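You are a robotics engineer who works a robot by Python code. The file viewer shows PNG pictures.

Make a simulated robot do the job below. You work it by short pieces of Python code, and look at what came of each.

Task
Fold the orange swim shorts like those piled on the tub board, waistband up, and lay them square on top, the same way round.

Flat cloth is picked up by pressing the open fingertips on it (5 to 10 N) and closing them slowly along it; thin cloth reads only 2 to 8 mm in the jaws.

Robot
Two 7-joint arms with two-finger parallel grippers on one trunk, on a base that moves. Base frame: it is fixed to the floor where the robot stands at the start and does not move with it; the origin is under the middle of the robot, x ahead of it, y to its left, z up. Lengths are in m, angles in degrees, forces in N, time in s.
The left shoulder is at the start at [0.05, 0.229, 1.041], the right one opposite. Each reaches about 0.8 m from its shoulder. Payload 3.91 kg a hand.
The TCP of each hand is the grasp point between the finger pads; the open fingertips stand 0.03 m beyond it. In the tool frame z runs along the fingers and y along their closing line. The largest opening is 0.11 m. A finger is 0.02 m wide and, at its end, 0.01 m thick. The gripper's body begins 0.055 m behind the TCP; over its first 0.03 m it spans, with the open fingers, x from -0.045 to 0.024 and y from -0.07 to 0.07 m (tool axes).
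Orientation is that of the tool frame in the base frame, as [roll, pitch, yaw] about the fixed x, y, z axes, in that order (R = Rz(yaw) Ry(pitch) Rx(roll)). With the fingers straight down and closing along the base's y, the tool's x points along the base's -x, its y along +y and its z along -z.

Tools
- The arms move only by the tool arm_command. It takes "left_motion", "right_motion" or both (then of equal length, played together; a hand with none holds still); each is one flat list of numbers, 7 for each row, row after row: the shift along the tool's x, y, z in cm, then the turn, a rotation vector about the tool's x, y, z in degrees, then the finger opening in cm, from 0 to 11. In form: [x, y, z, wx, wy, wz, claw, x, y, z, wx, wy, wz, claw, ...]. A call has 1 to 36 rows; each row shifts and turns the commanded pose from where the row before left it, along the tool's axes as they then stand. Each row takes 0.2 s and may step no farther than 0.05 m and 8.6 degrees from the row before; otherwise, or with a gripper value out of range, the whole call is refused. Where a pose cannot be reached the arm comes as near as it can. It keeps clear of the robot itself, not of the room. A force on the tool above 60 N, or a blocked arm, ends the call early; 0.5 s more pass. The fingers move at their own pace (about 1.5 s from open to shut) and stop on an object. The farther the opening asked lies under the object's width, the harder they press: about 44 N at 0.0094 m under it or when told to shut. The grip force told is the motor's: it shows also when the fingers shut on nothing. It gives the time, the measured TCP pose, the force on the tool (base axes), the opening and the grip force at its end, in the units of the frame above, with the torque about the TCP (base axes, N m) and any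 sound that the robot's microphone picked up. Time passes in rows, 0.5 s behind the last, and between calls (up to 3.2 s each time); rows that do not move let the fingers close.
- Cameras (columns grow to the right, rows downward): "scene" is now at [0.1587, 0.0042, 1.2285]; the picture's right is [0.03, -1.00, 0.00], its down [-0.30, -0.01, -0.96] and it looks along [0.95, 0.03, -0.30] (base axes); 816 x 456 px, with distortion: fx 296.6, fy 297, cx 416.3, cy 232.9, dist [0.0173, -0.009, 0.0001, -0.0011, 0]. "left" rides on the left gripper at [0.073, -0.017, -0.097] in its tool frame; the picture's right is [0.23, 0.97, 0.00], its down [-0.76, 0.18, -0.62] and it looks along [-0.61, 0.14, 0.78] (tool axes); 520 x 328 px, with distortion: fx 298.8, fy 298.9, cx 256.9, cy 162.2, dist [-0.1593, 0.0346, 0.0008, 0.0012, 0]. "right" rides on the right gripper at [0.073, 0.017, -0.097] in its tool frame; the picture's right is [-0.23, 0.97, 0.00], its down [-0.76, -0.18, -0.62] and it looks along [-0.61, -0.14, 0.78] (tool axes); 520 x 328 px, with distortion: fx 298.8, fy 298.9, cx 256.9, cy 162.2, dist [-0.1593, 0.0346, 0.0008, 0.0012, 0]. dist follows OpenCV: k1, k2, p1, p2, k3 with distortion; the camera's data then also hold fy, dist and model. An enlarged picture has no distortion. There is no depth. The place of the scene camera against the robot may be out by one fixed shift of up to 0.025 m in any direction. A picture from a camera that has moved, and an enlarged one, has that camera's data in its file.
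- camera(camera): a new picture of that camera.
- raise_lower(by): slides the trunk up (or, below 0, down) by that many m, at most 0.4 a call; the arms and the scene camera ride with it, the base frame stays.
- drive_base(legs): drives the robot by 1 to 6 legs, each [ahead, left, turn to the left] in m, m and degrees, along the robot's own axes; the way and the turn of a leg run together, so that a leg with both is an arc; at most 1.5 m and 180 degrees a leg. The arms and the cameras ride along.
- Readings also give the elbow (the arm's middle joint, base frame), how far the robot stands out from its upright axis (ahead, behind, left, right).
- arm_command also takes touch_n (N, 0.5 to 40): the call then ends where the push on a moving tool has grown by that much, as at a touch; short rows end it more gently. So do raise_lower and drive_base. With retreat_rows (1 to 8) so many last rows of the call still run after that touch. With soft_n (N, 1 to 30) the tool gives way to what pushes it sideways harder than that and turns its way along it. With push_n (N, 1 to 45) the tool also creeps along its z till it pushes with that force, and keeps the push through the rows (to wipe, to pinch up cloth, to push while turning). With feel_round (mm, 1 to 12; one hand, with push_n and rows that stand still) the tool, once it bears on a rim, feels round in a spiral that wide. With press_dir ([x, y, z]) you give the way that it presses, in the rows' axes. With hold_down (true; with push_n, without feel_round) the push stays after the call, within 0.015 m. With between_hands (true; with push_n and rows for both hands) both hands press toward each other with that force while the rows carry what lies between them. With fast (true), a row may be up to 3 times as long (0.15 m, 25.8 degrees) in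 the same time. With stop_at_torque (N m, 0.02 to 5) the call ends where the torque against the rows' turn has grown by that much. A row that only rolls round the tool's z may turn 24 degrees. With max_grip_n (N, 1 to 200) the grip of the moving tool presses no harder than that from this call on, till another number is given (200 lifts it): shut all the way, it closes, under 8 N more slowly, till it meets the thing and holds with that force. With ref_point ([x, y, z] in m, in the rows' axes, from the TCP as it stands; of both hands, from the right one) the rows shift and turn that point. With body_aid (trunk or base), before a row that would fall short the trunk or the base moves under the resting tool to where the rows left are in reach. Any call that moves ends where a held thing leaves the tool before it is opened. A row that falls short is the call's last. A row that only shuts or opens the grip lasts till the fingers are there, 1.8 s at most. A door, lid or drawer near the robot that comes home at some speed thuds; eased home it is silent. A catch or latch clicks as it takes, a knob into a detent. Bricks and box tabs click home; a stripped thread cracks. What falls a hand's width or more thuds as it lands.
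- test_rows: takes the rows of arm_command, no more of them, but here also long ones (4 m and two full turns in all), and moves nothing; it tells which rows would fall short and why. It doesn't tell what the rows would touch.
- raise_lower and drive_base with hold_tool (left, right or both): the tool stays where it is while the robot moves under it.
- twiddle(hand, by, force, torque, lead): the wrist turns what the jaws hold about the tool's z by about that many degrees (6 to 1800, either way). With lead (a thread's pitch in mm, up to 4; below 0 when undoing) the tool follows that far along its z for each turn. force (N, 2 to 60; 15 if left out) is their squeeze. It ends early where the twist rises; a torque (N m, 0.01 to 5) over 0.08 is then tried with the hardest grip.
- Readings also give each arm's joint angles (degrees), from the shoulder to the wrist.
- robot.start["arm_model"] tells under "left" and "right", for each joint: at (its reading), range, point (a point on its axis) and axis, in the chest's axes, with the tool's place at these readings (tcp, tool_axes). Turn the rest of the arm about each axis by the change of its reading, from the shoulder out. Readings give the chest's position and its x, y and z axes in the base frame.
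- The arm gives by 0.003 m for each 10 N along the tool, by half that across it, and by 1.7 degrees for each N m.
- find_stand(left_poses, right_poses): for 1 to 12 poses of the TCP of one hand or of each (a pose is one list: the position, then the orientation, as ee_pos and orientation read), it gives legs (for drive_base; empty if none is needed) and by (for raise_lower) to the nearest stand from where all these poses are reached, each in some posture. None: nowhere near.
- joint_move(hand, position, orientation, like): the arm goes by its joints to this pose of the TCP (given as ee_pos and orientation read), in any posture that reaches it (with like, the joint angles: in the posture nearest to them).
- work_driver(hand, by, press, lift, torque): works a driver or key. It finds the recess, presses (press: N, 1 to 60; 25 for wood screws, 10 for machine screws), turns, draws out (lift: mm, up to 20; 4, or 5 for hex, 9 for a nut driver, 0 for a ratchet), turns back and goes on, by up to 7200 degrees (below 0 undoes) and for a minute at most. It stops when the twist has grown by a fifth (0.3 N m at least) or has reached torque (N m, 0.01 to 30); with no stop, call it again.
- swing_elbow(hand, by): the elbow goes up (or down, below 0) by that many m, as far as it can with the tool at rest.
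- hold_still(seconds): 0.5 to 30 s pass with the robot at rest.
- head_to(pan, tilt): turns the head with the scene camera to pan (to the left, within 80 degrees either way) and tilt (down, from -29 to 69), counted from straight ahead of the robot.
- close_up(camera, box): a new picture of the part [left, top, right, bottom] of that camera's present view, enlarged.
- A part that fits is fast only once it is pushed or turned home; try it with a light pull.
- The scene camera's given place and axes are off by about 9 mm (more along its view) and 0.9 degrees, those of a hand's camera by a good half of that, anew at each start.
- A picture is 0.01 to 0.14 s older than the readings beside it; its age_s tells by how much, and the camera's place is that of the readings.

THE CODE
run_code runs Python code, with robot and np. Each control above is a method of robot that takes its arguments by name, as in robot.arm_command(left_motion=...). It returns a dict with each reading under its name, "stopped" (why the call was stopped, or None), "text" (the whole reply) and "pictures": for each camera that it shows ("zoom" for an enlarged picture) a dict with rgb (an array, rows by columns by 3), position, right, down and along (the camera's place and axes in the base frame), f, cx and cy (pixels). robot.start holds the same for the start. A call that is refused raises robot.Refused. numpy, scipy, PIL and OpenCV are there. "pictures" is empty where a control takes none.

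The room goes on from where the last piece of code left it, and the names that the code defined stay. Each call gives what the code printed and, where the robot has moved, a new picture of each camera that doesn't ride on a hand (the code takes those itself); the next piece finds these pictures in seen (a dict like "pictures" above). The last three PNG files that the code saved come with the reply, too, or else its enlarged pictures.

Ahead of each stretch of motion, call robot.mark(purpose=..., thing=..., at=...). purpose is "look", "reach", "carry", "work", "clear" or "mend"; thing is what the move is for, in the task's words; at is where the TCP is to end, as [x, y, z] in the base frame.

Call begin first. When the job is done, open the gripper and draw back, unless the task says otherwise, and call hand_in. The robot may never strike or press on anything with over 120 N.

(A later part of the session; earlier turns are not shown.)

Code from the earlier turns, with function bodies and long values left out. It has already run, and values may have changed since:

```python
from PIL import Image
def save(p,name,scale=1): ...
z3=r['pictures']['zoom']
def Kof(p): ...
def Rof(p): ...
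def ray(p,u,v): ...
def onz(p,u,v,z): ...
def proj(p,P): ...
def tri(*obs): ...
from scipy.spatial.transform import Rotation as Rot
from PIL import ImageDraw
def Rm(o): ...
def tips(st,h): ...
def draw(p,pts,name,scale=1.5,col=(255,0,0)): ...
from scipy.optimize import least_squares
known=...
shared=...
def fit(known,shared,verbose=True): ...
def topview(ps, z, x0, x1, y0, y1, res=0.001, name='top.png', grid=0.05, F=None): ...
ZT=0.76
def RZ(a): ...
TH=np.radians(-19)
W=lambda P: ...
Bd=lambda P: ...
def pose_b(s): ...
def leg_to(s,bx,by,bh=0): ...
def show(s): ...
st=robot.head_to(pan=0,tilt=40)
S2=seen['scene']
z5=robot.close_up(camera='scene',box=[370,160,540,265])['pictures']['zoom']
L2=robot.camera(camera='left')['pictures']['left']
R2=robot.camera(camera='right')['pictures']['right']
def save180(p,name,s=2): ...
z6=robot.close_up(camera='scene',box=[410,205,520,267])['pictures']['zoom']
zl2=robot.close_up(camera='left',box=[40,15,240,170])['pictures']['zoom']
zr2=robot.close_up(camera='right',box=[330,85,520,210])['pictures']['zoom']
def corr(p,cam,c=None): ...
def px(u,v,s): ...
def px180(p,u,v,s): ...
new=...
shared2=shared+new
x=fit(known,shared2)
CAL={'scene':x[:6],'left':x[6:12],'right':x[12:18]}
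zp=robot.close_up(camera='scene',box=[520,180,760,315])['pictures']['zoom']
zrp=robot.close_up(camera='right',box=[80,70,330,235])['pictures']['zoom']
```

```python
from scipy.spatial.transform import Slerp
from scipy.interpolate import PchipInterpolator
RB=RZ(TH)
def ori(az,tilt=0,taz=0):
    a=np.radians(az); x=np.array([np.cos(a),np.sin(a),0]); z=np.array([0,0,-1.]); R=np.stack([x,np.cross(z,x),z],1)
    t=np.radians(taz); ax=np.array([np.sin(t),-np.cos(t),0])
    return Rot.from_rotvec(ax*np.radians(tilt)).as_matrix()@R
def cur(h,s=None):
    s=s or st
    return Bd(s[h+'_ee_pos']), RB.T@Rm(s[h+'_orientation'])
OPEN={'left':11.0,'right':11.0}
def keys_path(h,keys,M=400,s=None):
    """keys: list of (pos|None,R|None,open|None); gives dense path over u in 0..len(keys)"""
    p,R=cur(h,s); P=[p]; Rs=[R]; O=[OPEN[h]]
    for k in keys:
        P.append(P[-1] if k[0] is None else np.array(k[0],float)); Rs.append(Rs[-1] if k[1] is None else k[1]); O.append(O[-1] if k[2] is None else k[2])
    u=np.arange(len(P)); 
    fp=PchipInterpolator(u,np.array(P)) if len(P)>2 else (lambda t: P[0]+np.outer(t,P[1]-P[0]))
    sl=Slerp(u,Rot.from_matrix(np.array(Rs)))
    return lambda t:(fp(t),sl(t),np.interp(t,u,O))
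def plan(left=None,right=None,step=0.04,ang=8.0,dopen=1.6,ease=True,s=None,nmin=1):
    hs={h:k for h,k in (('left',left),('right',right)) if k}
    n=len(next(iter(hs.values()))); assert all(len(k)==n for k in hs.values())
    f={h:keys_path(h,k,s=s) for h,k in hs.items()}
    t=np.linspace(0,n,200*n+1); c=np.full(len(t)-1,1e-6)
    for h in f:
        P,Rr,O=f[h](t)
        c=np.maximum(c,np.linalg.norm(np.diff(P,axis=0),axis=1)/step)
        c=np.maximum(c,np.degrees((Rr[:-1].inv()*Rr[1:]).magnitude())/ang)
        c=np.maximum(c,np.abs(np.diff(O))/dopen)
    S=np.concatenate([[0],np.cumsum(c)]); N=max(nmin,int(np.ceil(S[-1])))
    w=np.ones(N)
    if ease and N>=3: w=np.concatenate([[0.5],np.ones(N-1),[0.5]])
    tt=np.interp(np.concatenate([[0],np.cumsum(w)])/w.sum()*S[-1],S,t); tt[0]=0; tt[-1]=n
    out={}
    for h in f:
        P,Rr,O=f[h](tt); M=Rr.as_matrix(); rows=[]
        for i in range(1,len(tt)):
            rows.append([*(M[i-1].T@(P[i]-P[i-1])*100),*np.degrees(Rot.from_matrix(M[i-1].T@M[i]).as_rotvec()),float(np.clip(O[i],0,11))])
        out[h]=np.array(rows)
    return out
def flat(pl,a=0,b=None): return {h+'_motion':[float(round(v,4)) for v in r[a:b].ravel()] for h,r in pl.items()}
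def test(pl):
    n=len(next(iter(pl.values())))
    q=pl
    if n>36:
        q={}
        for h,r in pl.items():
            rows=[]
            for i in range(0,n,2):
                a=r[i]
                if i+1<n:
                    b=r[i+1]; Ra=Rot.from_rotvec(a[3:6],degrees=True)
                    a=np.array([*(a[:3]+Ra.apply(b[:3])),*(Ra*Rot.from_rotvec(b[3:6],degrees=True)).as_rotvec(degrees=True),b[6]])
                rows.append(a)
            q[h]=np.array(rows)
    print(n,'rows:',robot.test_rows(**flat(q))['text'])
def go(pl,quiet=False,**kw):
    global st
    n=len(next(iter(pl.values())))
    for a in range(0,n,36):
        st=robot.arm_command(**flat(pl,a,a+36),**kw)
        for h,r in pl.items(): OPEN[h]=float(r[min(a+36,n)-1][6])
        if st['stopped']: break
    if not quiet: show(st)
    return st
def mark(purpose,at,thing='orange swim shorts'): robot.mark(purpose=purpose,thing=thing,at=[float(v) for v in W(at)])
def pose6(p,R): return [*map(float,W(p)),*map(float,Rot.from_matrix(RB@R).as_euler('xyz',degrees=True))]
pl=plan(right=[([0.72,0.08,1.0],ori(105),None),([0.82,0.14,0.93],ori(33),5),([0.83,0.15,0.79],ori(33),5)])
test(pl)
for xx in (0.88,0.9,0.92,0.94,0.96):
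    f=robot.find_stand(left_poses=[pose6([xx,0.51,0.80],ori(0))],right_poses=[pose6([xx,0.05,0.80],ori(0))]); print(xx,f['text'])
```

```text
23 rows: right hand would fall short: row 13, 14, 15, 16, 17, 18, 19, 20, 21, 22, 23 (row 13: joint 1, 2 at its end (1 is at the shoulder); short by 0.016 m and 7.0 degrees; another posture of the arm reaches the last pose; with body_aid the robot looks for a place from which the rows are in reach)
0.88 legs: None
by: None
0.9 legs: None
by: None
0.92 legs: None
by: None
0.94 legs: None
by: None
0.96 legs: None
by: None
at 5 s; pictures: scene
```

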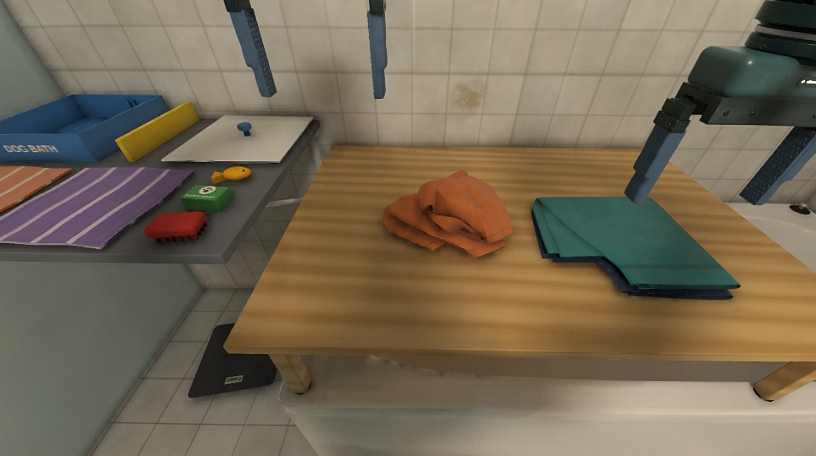

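```python
AM=robot.start['arm_model']
def fk(h,q,full=False):
    m=AM[h]; R=np.eye(3); t=np.zeros(3); pts=[]; axs=[]
    for i in range(7):
        a=np.array(m['axis'][i]); a=a/np.linalg.norm(a); p=np.array(m['point'][i])
        pts.append(R@p+t); axs.append(R@a)
        Ri=Rot.from_rotvec(a*np.radians(q[i]-m['at'][i])).as_matrix()
        t=R@(p-Ri@p)+t; R=R@Ri
    P=R@np.array(m['tcp'])+t; Rt=R@np.array(m['tool_axes']).T
    return (P,Rt,np.array(pts),np.array(axs)) if full else (P,Rt)
def chest_of(s=None):
    s=s or st; b=pose_b(s); return (b[0],b[1],b[2],s['chest position'][2])
def ik(h,p,R,q0,chest=None,wq=0.002):
    cx,cy,ch,cz=chest or chest_of(); Rc=RZ(np.radians(ch))
    pc=Rc.T@(np.array(p)-np.array([cx,cy,cz])); Rr=Rc.T@R
    lo,hi=np.array(AM[h]['range']).T; q0=np.clip(np.array(q0,float),lo+3.01,hi-3.01)
    def res(q):
        P,Rt=fk(h,q); return np.concatenate([(P-pc)*100,Rot.from_matrix(Rr.T@Rt).as_rotvec()*30,(q-q0)*wq])
    o=least_squares(res,q0,bounds=(lo+3,hi-3)); P,Rt,pts,_=fk(h,o.x,True)
    return np.round(o.x,1),round(float(np.linalg.norm(P-pc)),4),round(float(np.degrees(Rot.from_matrix(Rr.T@Rt).magnitude())),1),np.round(Rc@pts[3]+[cx,cy,cz],2)
print(fk('right',st['right_joint angles']))
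for q0 in ([90,30,-90,60,0,70,0],[90,30,90,60,0,70,0],[120,20,-130,60,-30,90,0],[120,20,130,60,30,90,0],[60,30,-60,60,-90,70,0],[60,20,0,60,0,-90,0]):
    print('R',q0,ik('right',[0.83,0.15,0.79],ori(33,15,10),q0))
    print('L',q0,ik('left',[0.83,0.41,0.79],ori(-33,15,-10),q0))
for xx in (0.80,0.82,0.84,0.86):
    f=robot.find_stand(left_poses=[pose6([xx,0.51,0.80],ori(0))],right_poses=[pose6([xx,0.05,0.80],ori(0))]); print(xx,f['text'])
```

```text
(array([ 0.4042, -0.26  , -0.0013]), array([[-1.    ,  0.0006,  0.004 ],
       [ 0.0006,  1.    ,  0.0098],
       [-0.004 ,  0.0098, -0.9999]]))
R [90, 30, -90, 60, 0, 70, 0] (array([ 108.9,   13.6, -139.4,   72.2,  -63.5,   44.5,   12.5]), 0.0, 0.0, array([ 0.57, -0.01,  1.13]))
L [90, 30, -90, 60, 0, 70, 0] (array([ 109. ,   13.8, -139.5,   72.6,  -63.7,   44.5,   13.1]), 0.0, 0.0, array([0.57, 0.57, 1.13]))
R [90, 30, 90, 60, 0, 70, 0] (array([100.8, -20. , 144. ,  45.1,  51.5,  57.8, -46.8]), 0.0528, 6.2, array([0.57, 0.15, 1.08]))
L [90, 30, 90, 60, 0, 70, 0] (array([101. , -20. , 144. ,  45.6,  51.6,  57.7, -46.9]), 0.0533, 6.3, array([0.57, 0.41, 1.08]))
R [120, 20, -130, 60, -30, 90, 0] (array([ 110.7,   11.3, -143.8,   72.2,  -58.1,   42. ,   10.4]), 0.0, 0.0, array([0.57, 0.  , 1.13]))
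L [120, 20, -130, 60, -30, 90, 0] (array([ 110.9,   11.5, -143.9,   72.6,  -58.2,   41.8,   11. ]), 0.0, 0.0, array([0.57, 0.56, 1.14]))
R [120, 20, 130, 60, 30, 90, 0] (array([100.8, -20. , 144. ,  45.1,  51.5,  57.8, -46.8]), 0.0528, 6.2, array([0.57, 0.15, 1.08]))
L [120, 20, 130, 60, 30, 90, 0] (array([101. , -20. , 144. ,  45.6,  51.7,  57.7, -46.9]), 0.0533, 6.3, array([0.57, 0.41, 1.08]))
R [60, 30, -60, 60, -90, 70, 0] (array([  73.1,   24.2,  -74.3,   72.2, -116. ,   81. ,   12.7]), 0.0, 0.0, array([ 0.56, -0.06,  0.96]))
L [60, 30, -60, 60, -90, 70, 0] (array([  73. ,   24.4,  -74.2,   72.6, -116.1,   81.2,   13.2]), 0.0, 0.0, array([0.56, 0.62, 0.96]))
R [60, 20, 0, 60, 0, -90, 0] (array([  47. ,  -20. ,   10.9,   72.2,  -20.5, -101.9,  143.9]), 0.0, 0.0, array([0.51, 0.15, 0.86]))
L [60, 20, 0, 60, 0, -90, 0] (array([  46.7,  -20. ,   10.9,   72.6,  -20.6, -102. ,  144.1]), 0.0, 0.0, array([0.51, 0.41, 0.86]))
0.8 legs: []
by: 0.0
0.82 legs: []
by: 0.0
0.84 legs: []
by: 0.0
0.86 legs: None
by: None
at 5 s; pictures: scene
```

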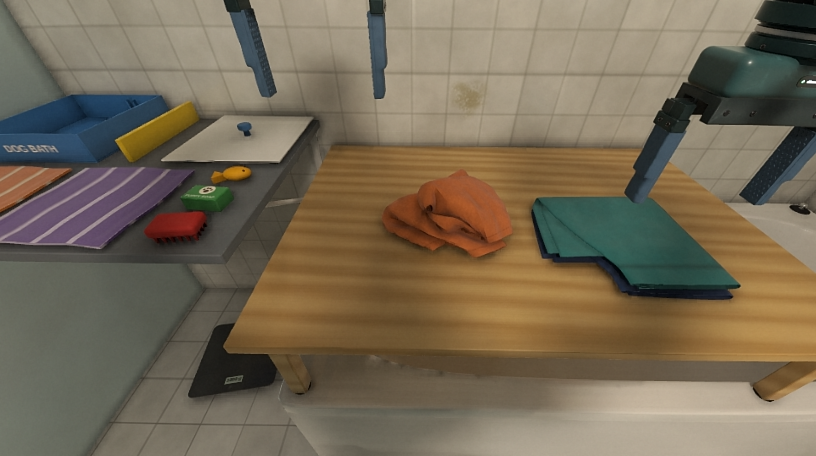

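```python
Rg=ori(33,8,33)
q=ik('right',[0.81,0.15,0.96],Rg,[115,28,-115,60,-60,80,10]); print(q)
mark('reach',[0.83,0.15,0.80])
p6=pose6([0.81,0.15,0.96],Rg)
st=robot.joint_move(hand='right',position=p6[:3],orientation=p6[3:],like=[float(v) for v in q[0]]); show(st)
R3=robot.camera(camera='right')['pictures']['right']; save(R3,'a.png',2.3)
```

```text
(array([ 115.3,   21.4, -114.8,   68.1,  -63.7,   78. ,    7.4]), 0.0, 0.0, array([ 0.55, -0.04,  1.16]))
left p [0.714 0.404 1.113] z [ 0. -0. -1.] y [-0.  1. -0.] F [-0.1, 0.0, -0.1] open 0.11 grip 0.0 q [135.4, 20.7, -115.1, 71.5, -48.7, 98.0, -135.5] elb [0.49 0.6  1.25]
right p [0.811 0.15  0.96 ] z [ 0.11  0.08 -0.99] y [ 0.54 -0.84 -0.  ] F [-0.1, -0.4, 0.2] open 0.11 grip 0.1 q [113.9, 21.4, -112.4, 67.0, -65.4, 79.4, 7.7] elb [ 0.55 -0.05  1.15]
t 10.5 base [ 0.228  0.281 -0.2  ] chest z 1.0416 stopped None
at 10 s; pictures: scene, a.png
```

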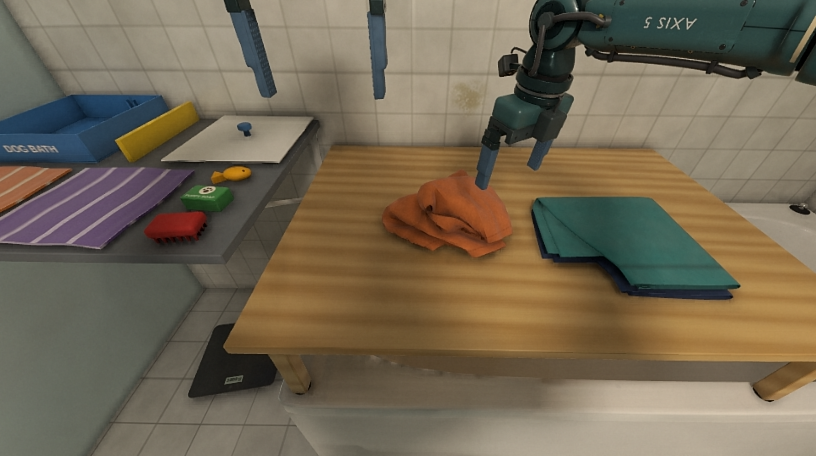

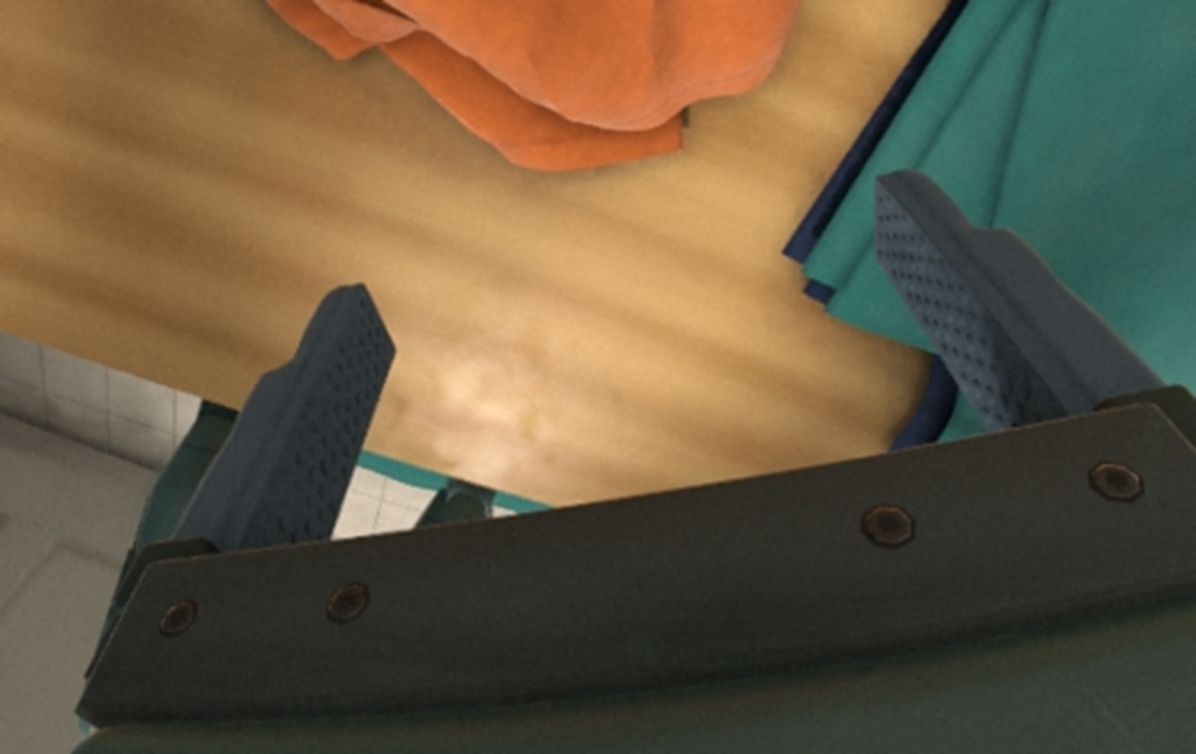

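```python
zr3=robot.close_up(camera='right',box=[110,0,370,110])['pictures']['zoom']
def drawB(p,cam,pts,name,scale=2,labels=None):
    q=corr(p,cam); im=Image.fromarray(p['rgb']).resize((int(p['rgb'].shape[1]*scale),int(p['rgb'].shape[0]*scale)),Image.LANCZOS)
    d=ImageDraw.Draw(im)
    for i,(u,v) in enumerate((proj(q,W(pts))+0.5)*scale):
        d.ellipse([u-3,v-3,u+3,v+3],outline=(0,0,255)); d.text((u+5,v-5),str(labels[i] if labels else i),fill=(0,0,255))
    im.save(name)
def triB(*obs):
    X,e=tri(*[(corr(p,c),*uv) for c,p,uv in obs]); return np.round(Bd(X),3),np.round(e,4)
pts=[[0.8037,0.272,0.7681],[0.8195,0.1212,0.7709],[0.8571,0.1005,0.7711],[0.8186,0.1604,0.7789],[0.7846,0.1931,0.7732]]
print('ridge',triB(('scene',z5,px(550,200,1.7)),('scene',z3,px(483,140,1.5))))
print('bump',triB(('scene',z5,px(635,535,1.7)),('left',zl2,px180(zl2,575,468,2.3))))
print('notch',triB(('scene',z6,px(655,283,1.7)),('left',zl2,px180(zl2,635,438,2.3))))
print('hid',triB(('scene',z6,px(918,394,1.7)),('scene',z3,px(728,492,1.5))))
print('back',triB(('scene',z5,px(745,67,1.7)),('scene',z3,px(730,117,1.5))))
print('small',triB(('scene',z6,px(445,455,1.7)),('scene',z3,px(507,472,1.5))))
# rays through the seam line seen by the head, drawn into the hand picture
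def epi(p,c,uv,zs): q=corr(p,c); return [Bd(onz(q,*uv,z)) for z in zs]
zs=[0.78,0.79,0.80,0.81,0.82,0.83]
E=epi(z6,'scene',px(915,290,1.7),zs)+epi(z6,'scene',px(860,130,1.7),zs)
drawB(zr3,'right',pts+E,'a.png',2.6,['P1','P2','P3','P4','P5']+zs+zs)
drawB(zl2,'left',pts+E,'b.png',2.6,['P1','P2','P3','P4','P5']+zs+zs)
print(np.round(E,3))
```

```text
ridge (array([0.854, 0.27 , 0.885]), array([0.0006, 0.0006]))
bump (array([0.826, 0.243, 0.797]), array([0., 0.]))
notch (array([0.846, 0.216, 0.791]), array([0.0053, 0.0053]))
hid (array([0.83 , 0.17 , 0.782]), array([0.0023, 0.0023]))
back (array([0.987, 0.203, 0.85 ]), array([0.0019, 0.0019]))
small (array([0.824, 0.247, 0.773]), array([0.0017, 0.0017]))
[[0.863 0.164 0.78 ]
 [0.851 0.167 0.79 ]
 [0.839 0.171 0.8  ]
 [0.826 0.174 0.81 ]
 [0.814 0.177 0.82 ]
 [0.802 0.181 0.83 ]
 [0.908 0.167 0.78 ]
 [0.895 0.17  0.79 ]
 [0.882 0.173 0.8  ]
 [0.868 0.177 0.81 ]
 [0.855 0.18  0.82 ]
 [0.842 0.183 0.83 ]]
at 10 s; pictures: a.png, b.png
```

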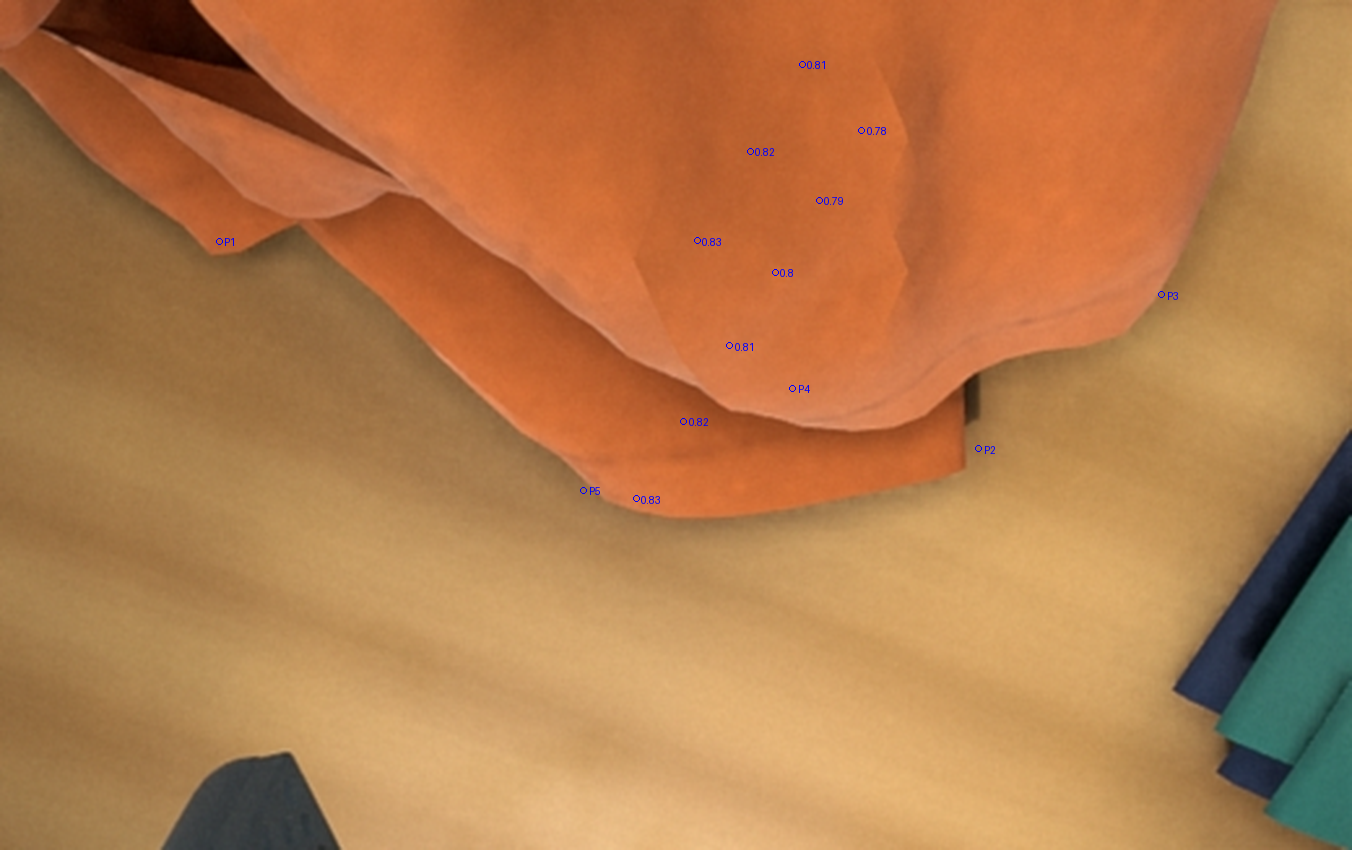

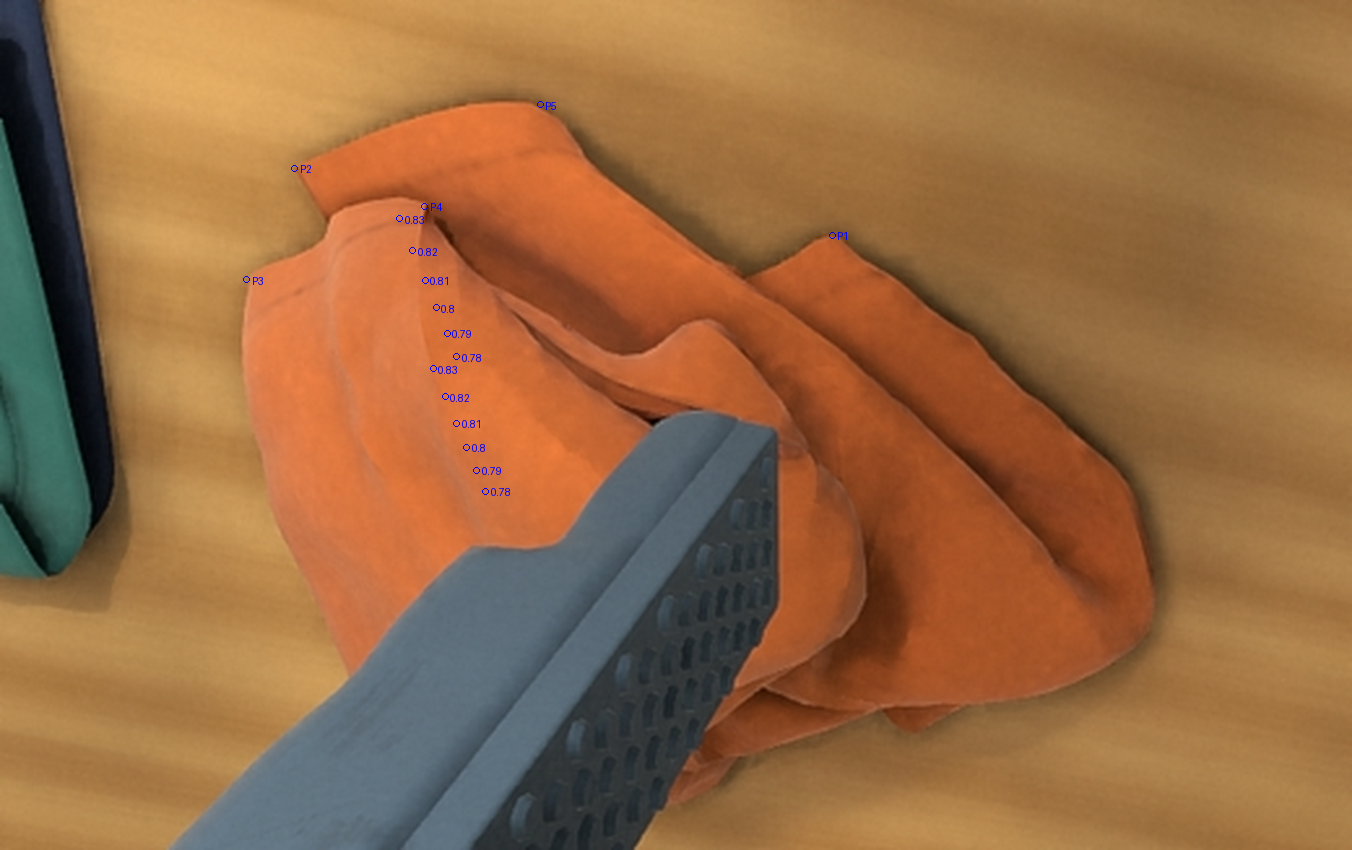

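```python
def tcp(tip,R): return np.array(tip,float)-0.03*R[:,2]
Rg=ori(33,18,33); tip=np.array([0.836,0.156,0.785]); g=tcp(tip,Rg)
pl=plan(right=[(g-0.07*Rg[:,2],Rg,7.2),(g,Rg,7.2)],step=0.03); test(pl)
mark('reach',g); go(pl)
def snap(cam,name,box=None,scale=None,rot=False):
    p=robot.camera(camera=cam)['pictures'][cam] if box is None else robot.close_up(camera=cam,box=box)['pictures']['zoom']
    s=scale or (1.5 if cam=='scene' else 2.0)
    (save180 if rot else save)(p,name,s); return p
a=snap('right','a.png'); b=snap('scene','b.png',[390,160,570,270]); c=snap('left','c.png',[30,0,250,170],rot=True)
```

```text
7 rows: every row is in reach
left p [0.714 0.404 1.113] z [ 0.01 -0.   -1.  ] y [-0.  1. -0.] F [0.1, -0.2, 0.2] open 0.11 grip 0.1 q [135.4, 20.7, -115.1, 71.4, -48.6, 98.1, -135.5] elb [0.49 0.6  1.25]
right p [0.828 0.152 0.813] z [ 0.26  0.17 -0.95] y [ 0.55 -0.84  0.  ] F [0.0, -0.3, 0.9] open 0.0718 grip 0.1 q [100.8, 25.2, -117.5, 74.8, -78.2, 53.2, 13.4] elb [ 0.56 -0.07  1.09]
t 12.4 base [ 0.228  0.281 -0.2  ] chest z 1.0414 stopped None
["right joints allow a turn about the tool's z of: [170.0, -180.0]"]
at 12 s; pictures: scene, a.png, b.png, c.png
```

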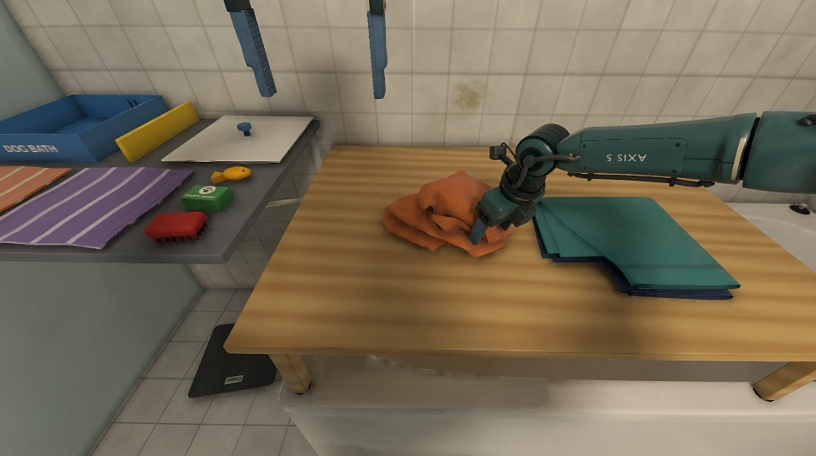

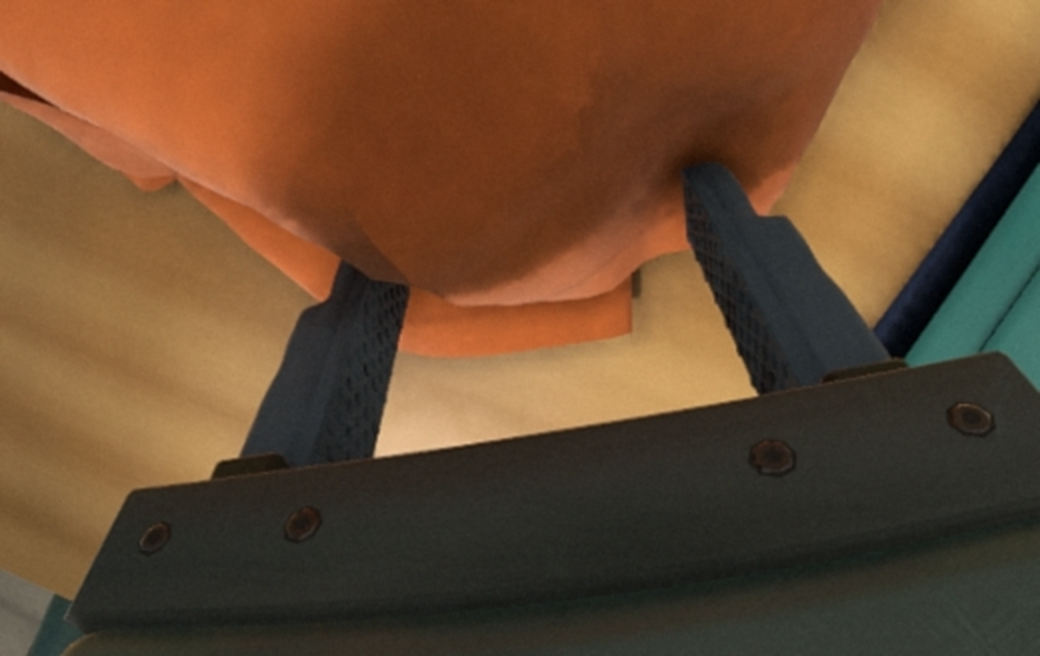

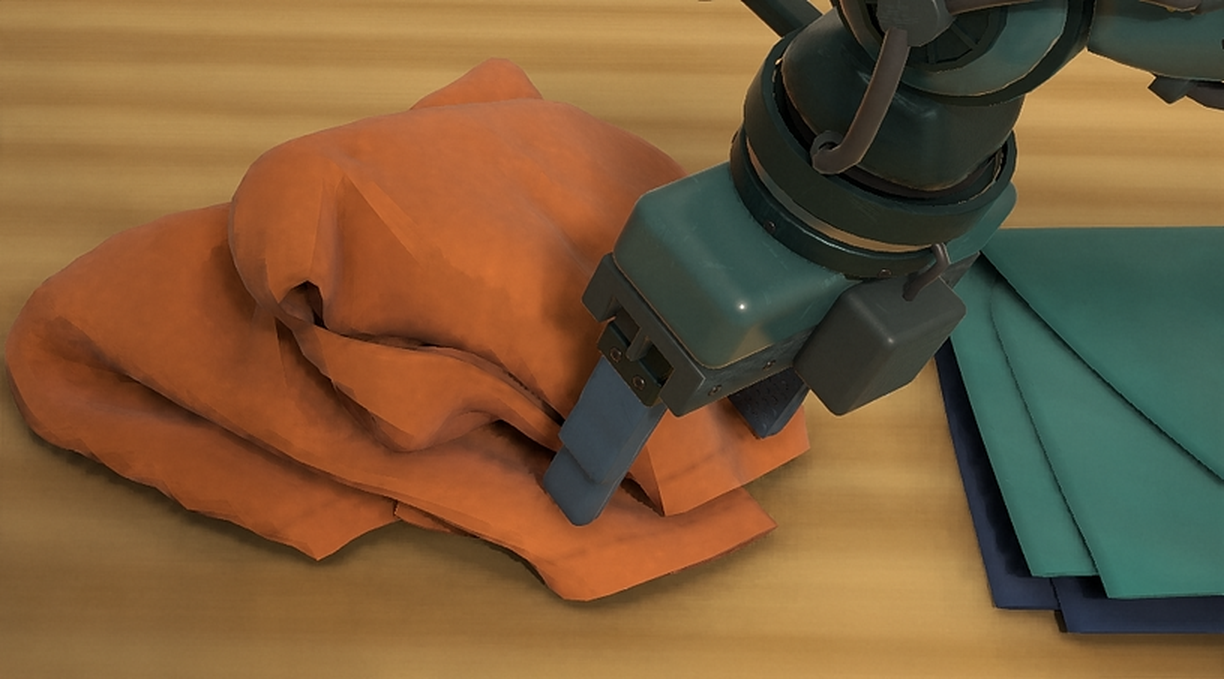

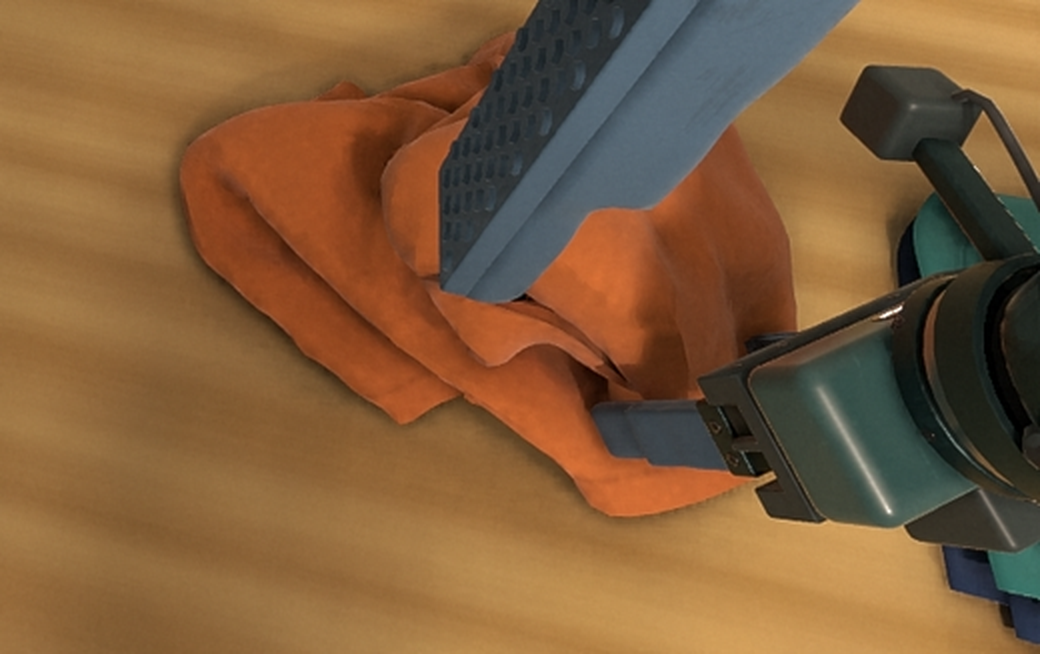

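```python
def grip(left=None,right=None,**kw):
    pl={h:np.array([[0,0,0,0,0,0,o] for o in v],float) for h,v in (('left',left),('right',right)) if v is not None}
    return go(pl,**kw)
mark('work',g); grip(right=[4.5,2,0,0])
a=snap('right','a.png')
if st['right_opening']>0.0008:
    mark('carry',[0.78,0.12,1.02])
    go(plan(right=[([0.81,0.14,0.90],None,None),([0.78,0.12,1.02],ori(33,25,33),None)],step=0.03))
    b=snap('scene','b.png',[340,60,600,280]); c=snap('left','c.png',rot=True)
```

```text
left p [0.714 0.404 1.113] z [ 0. -0. -1.] y [-0.  1. -0.] F [0.2, 0.0, -0.1] open 0.11 grip 0.2 q [135.4, 20.7, -115.1, 71.4, -48.6, 98.1, -135.5] elb [0.49 0.6  1.25]
right p [0.828 0.151 0.813] z [ 0.26  0.17 -0.95] y [ 0.55 -0.84  0.  ] F [0.1, -0.6, 0.3] open 0.004 grip 15.3 q [100.8, 25.3, -117.5, 74.9, -78.3, 53.2, 13.4] elb [ 0.56 -0.07  1.09]
t 19.3 base [ 0.228  0.281 -0.2  ] chest z 1.0414 stopped None
["right joints allow a turn about the tool's z of: [170.0, -180.0]"]
left p [0.714 0.404 1.113] z [ 0. -0. -1.] y [-0.  1. -0.] F [0.1, -0.1, -0.4] open 0.11 grip 0.1 q [135.4, 20.7, -115.1, 71.4, -48.6, 98.1, -135.5] elb [0.49 0.6  1.25]
right p [0.78  0.121 1.021] z [ 0.35  0.22 -0.91] y [ 0.55 -0.84  0.  ] F [0.3, -0.4, -0.7] open 0.004 grip 14.5 q [122.6, 38.2, -109.5, 89.0, -71.3, 68.5, 14.7] elb [ 0.49 -0.13  1.17]
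t 21.6 base [ 0.228  0.281 -0.2  ] chest z 1.0412 stopped None
["right joints allow a turn about the tool's z of: [170.0, -190.0]"]
at 22 s; pictures: scene, a.png, b.png, c.png
```

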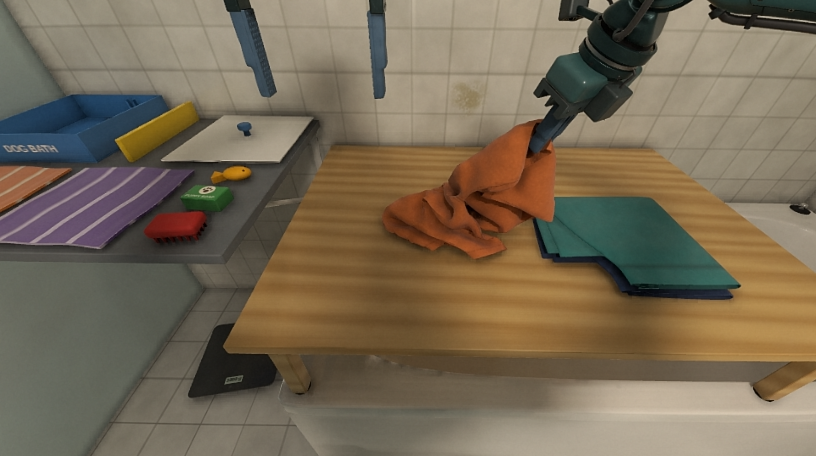

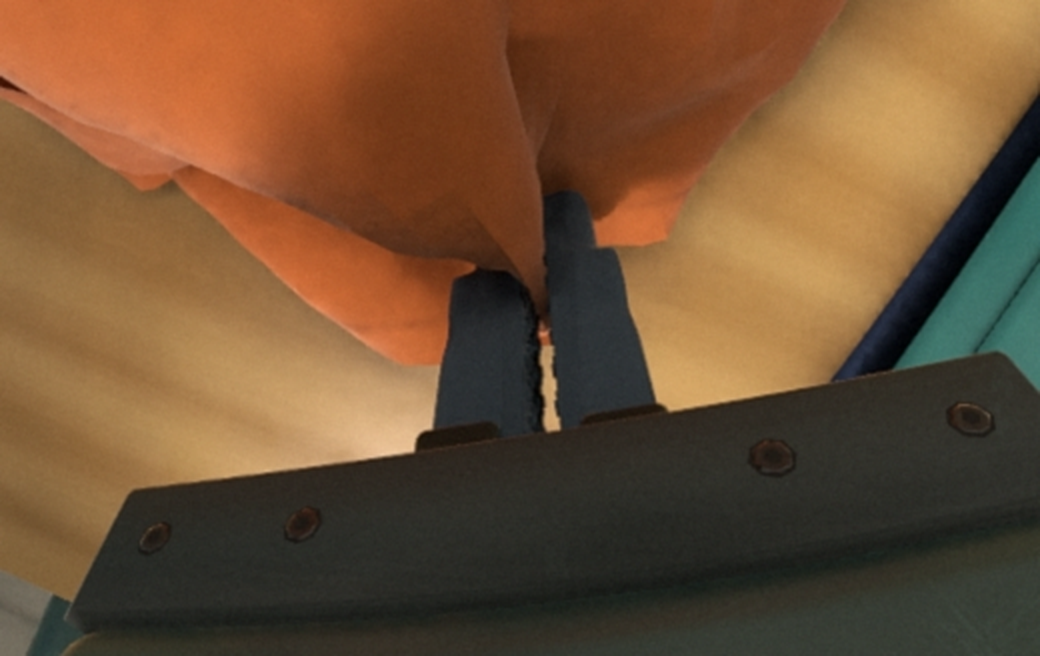

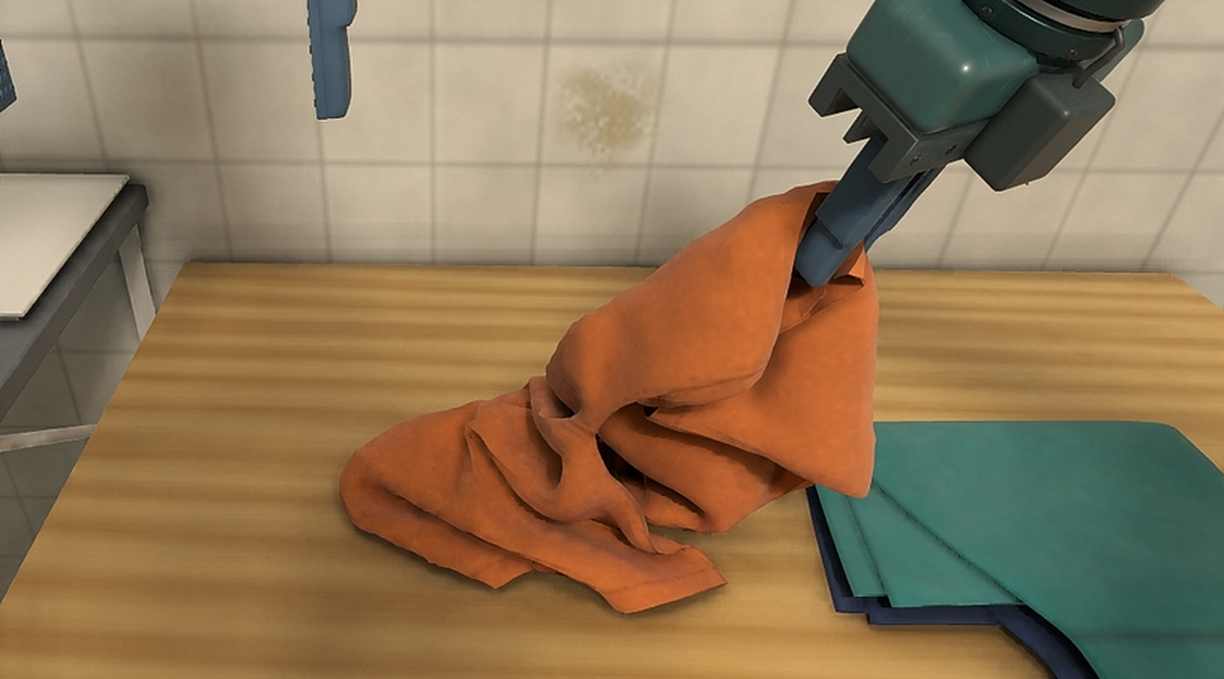

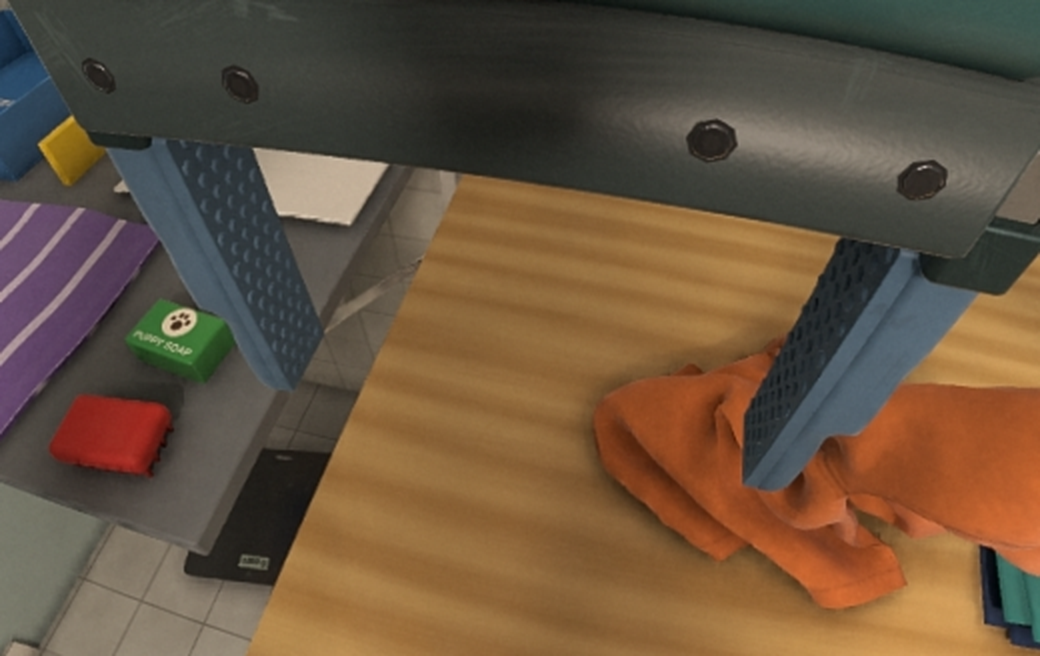

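```python
a1=snap('scene','a.png',[440,110,590,240],1.7); b1=snap('scene','b.png',[380,170,540,270],1.7); c1=snap('right','c.png')
```

```text
at 22 s; pictures: a.png, b.png, c.png
```

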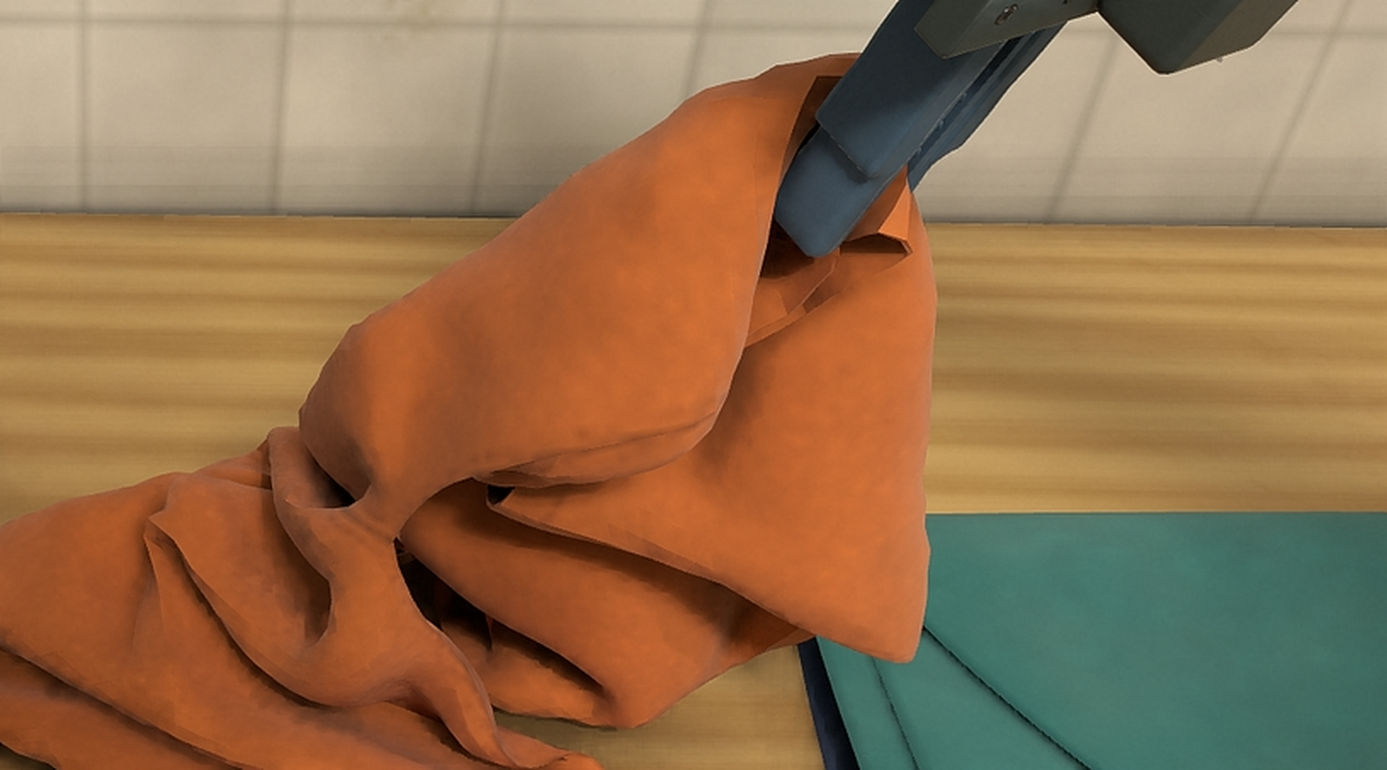

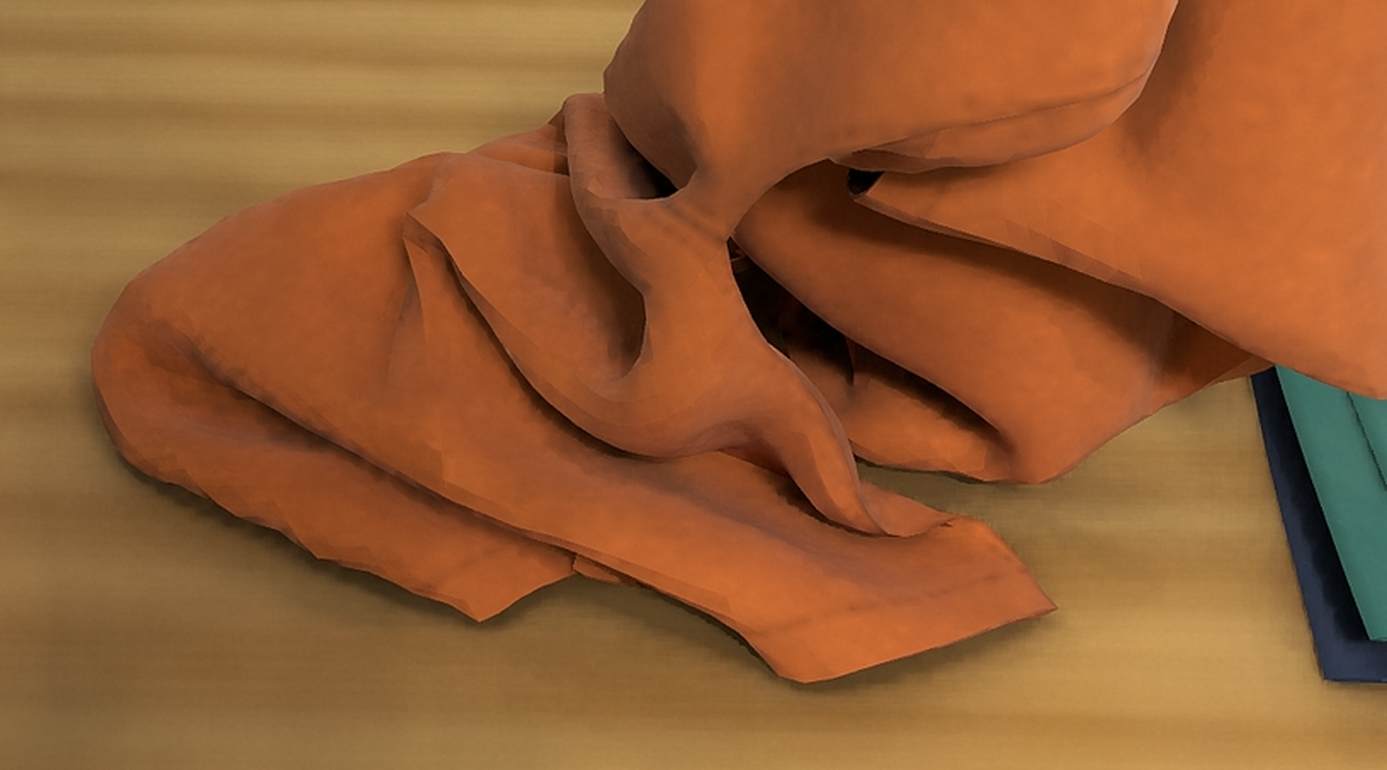

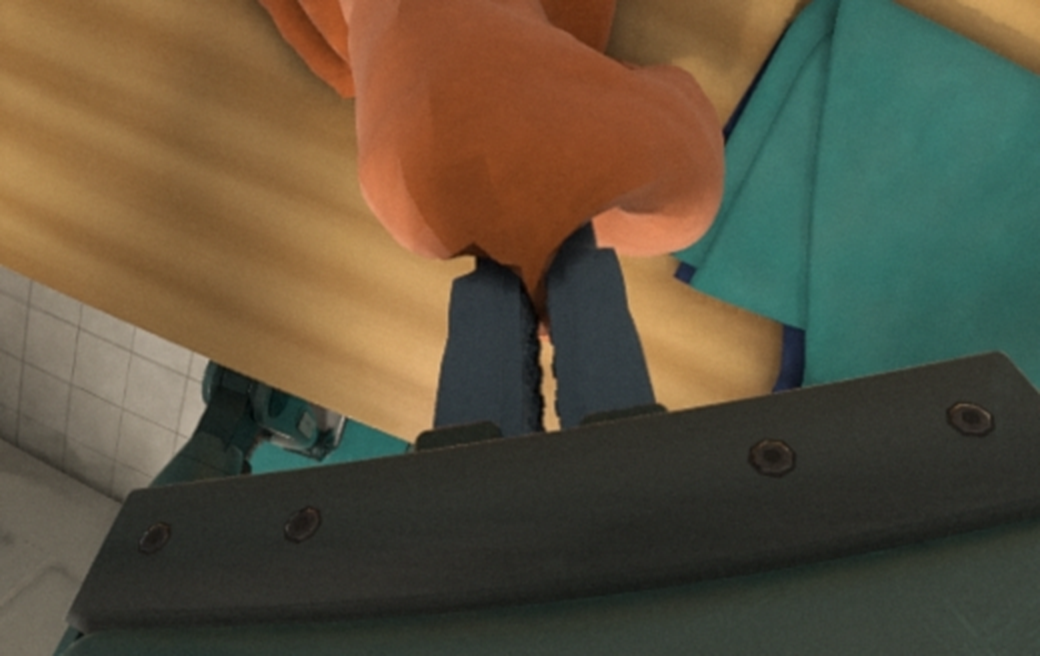

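```python
mark('carry',[0.78,0.22,1.37])
st=robot.raise_lower(by=0.15); show(st)
RL=ori(-35,50,-35); RR=ori(33,55,33)
print(ik('left',[0.66,0.50,1.02],RL,[90,30,-90,90,-60,60,0]), ik('right',[0.78,0.22,1.37],RR,st['right_joint angles']))
pl=plan(left=[([0.69,0.47,1.20],ori(-110,10,-35),None),([0.66,0.50,1.02],RL,8)],right=[([0.79,0.18,1.28],ori(33,40,33),None),([0.78,0.22,1.37],RR,None)],step=0.03)
test(pl)
```

```text
left p [0.714 0.404 1.262] z [ 0. -0. -1.] y [-0.  1. -0.] F [-0.1, 0.2, -0.3] open 0.11 grip 0.0 q [135.3, 20.7, -115.0, 71.5, -48.8, 98.1, -135.4] elb [0.49 0.6  1.4 ]
right p [0.78  0.121 1.169] z [ 0.35  0.23 -0.91] y [ 0.55 -0.84  0.  ] F [0.3, -0.3, -1.3] open 0.004 grip 14.4 q [123.2, 38.0, -110.6, 89.0, -70.7, 67.7, 14.5] elb [ 0.49 -0.13  1.32]
t 24.6 base [ 0.228  0.281 -0.2  ] chest z 1.1914 stopped None
(array([  79.1,   80.6,  -89.8,  133.8, -122.6,   37.7,   31.8]), 0.0, 0.0, array([0.35, 0.81, 1.18])) (array([ 134.8,   30.9, -100.6,   84.8,  -75.1,   55.5,   26.6]), 0.0, 0.0, array([ 0.48, -0.09,  1.38]))
21 rows: every row is in reach
at 25 s; pictures: scene
```

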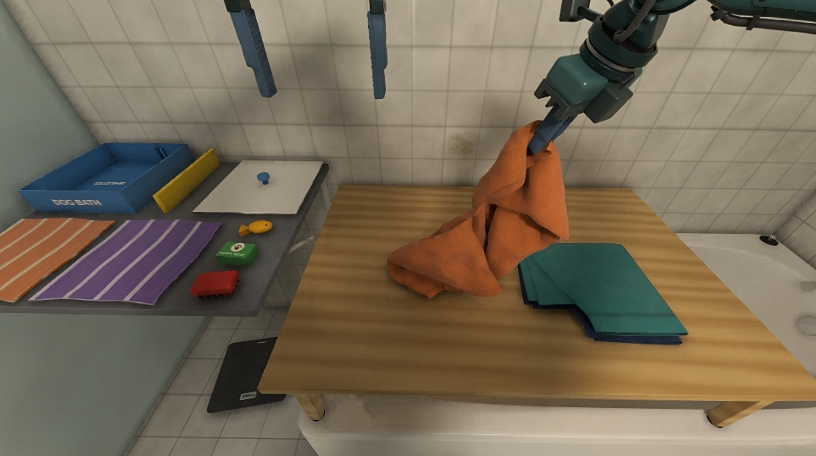

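```python
S3=seen['scene']
print('shelf corner',triB(('scene',S2,(224,258)),('scene',S3,(258,310))))
RL=ori(-40,35,-40)
pl=plan(left=[([0.71,0.46,1.20],ori(-110,10,-35),None),([0.73,0.49,1.05],RL,8)],right=[([0.79,0.18,1.28],ori(33,40,33),None),([0.78,0.22,1.37],RR,None)],step=0.03)
mark('carry',[0.78,0.22,1.37]); go(pl)
a1=snap('scene','a.png',[300,40,640,330],1.7); c1=snap('left','c.png')
```

```text
shelf corner (array([0.721, 0.62 , 0.828]), array([0.0024, 0.0024]))
left p [0.729 0.49  1.05 ] z [ 0.44 -0.37 -0.82] y [-0.64 -0.77 -0.  ] F [0.3, 0.2, 0.1] open 0.0815 grip 0.1 q [120.5, 58.7, -124.8, 112.5, -85.7, 42.4, 11.6] elb [0.43 0.76 1.27]
right p [0.778 0.22  1.372] z [ 0.69  0.45 -0.57] y [ 0.54 -0.84  0.  ] F [0.1, -0.7, -2.1] open 0.004 grip 14.4 q [135.0, 30.7, -100.4, 84.8, -75.3, 55.6, 26.9] elb [ 0.47 -0.09  1.38]
t 29.9 base [ 0.228  0.281 -0.2  ] chest z 1.1916 stopped None
["left joints allow a turn about the tool's z of: [180.0, -160.0]", "right joints allow a turn about the tool's z of: [150.0, -200.0]"]
at 31 s; pictures: scene, a.png, c.png
```

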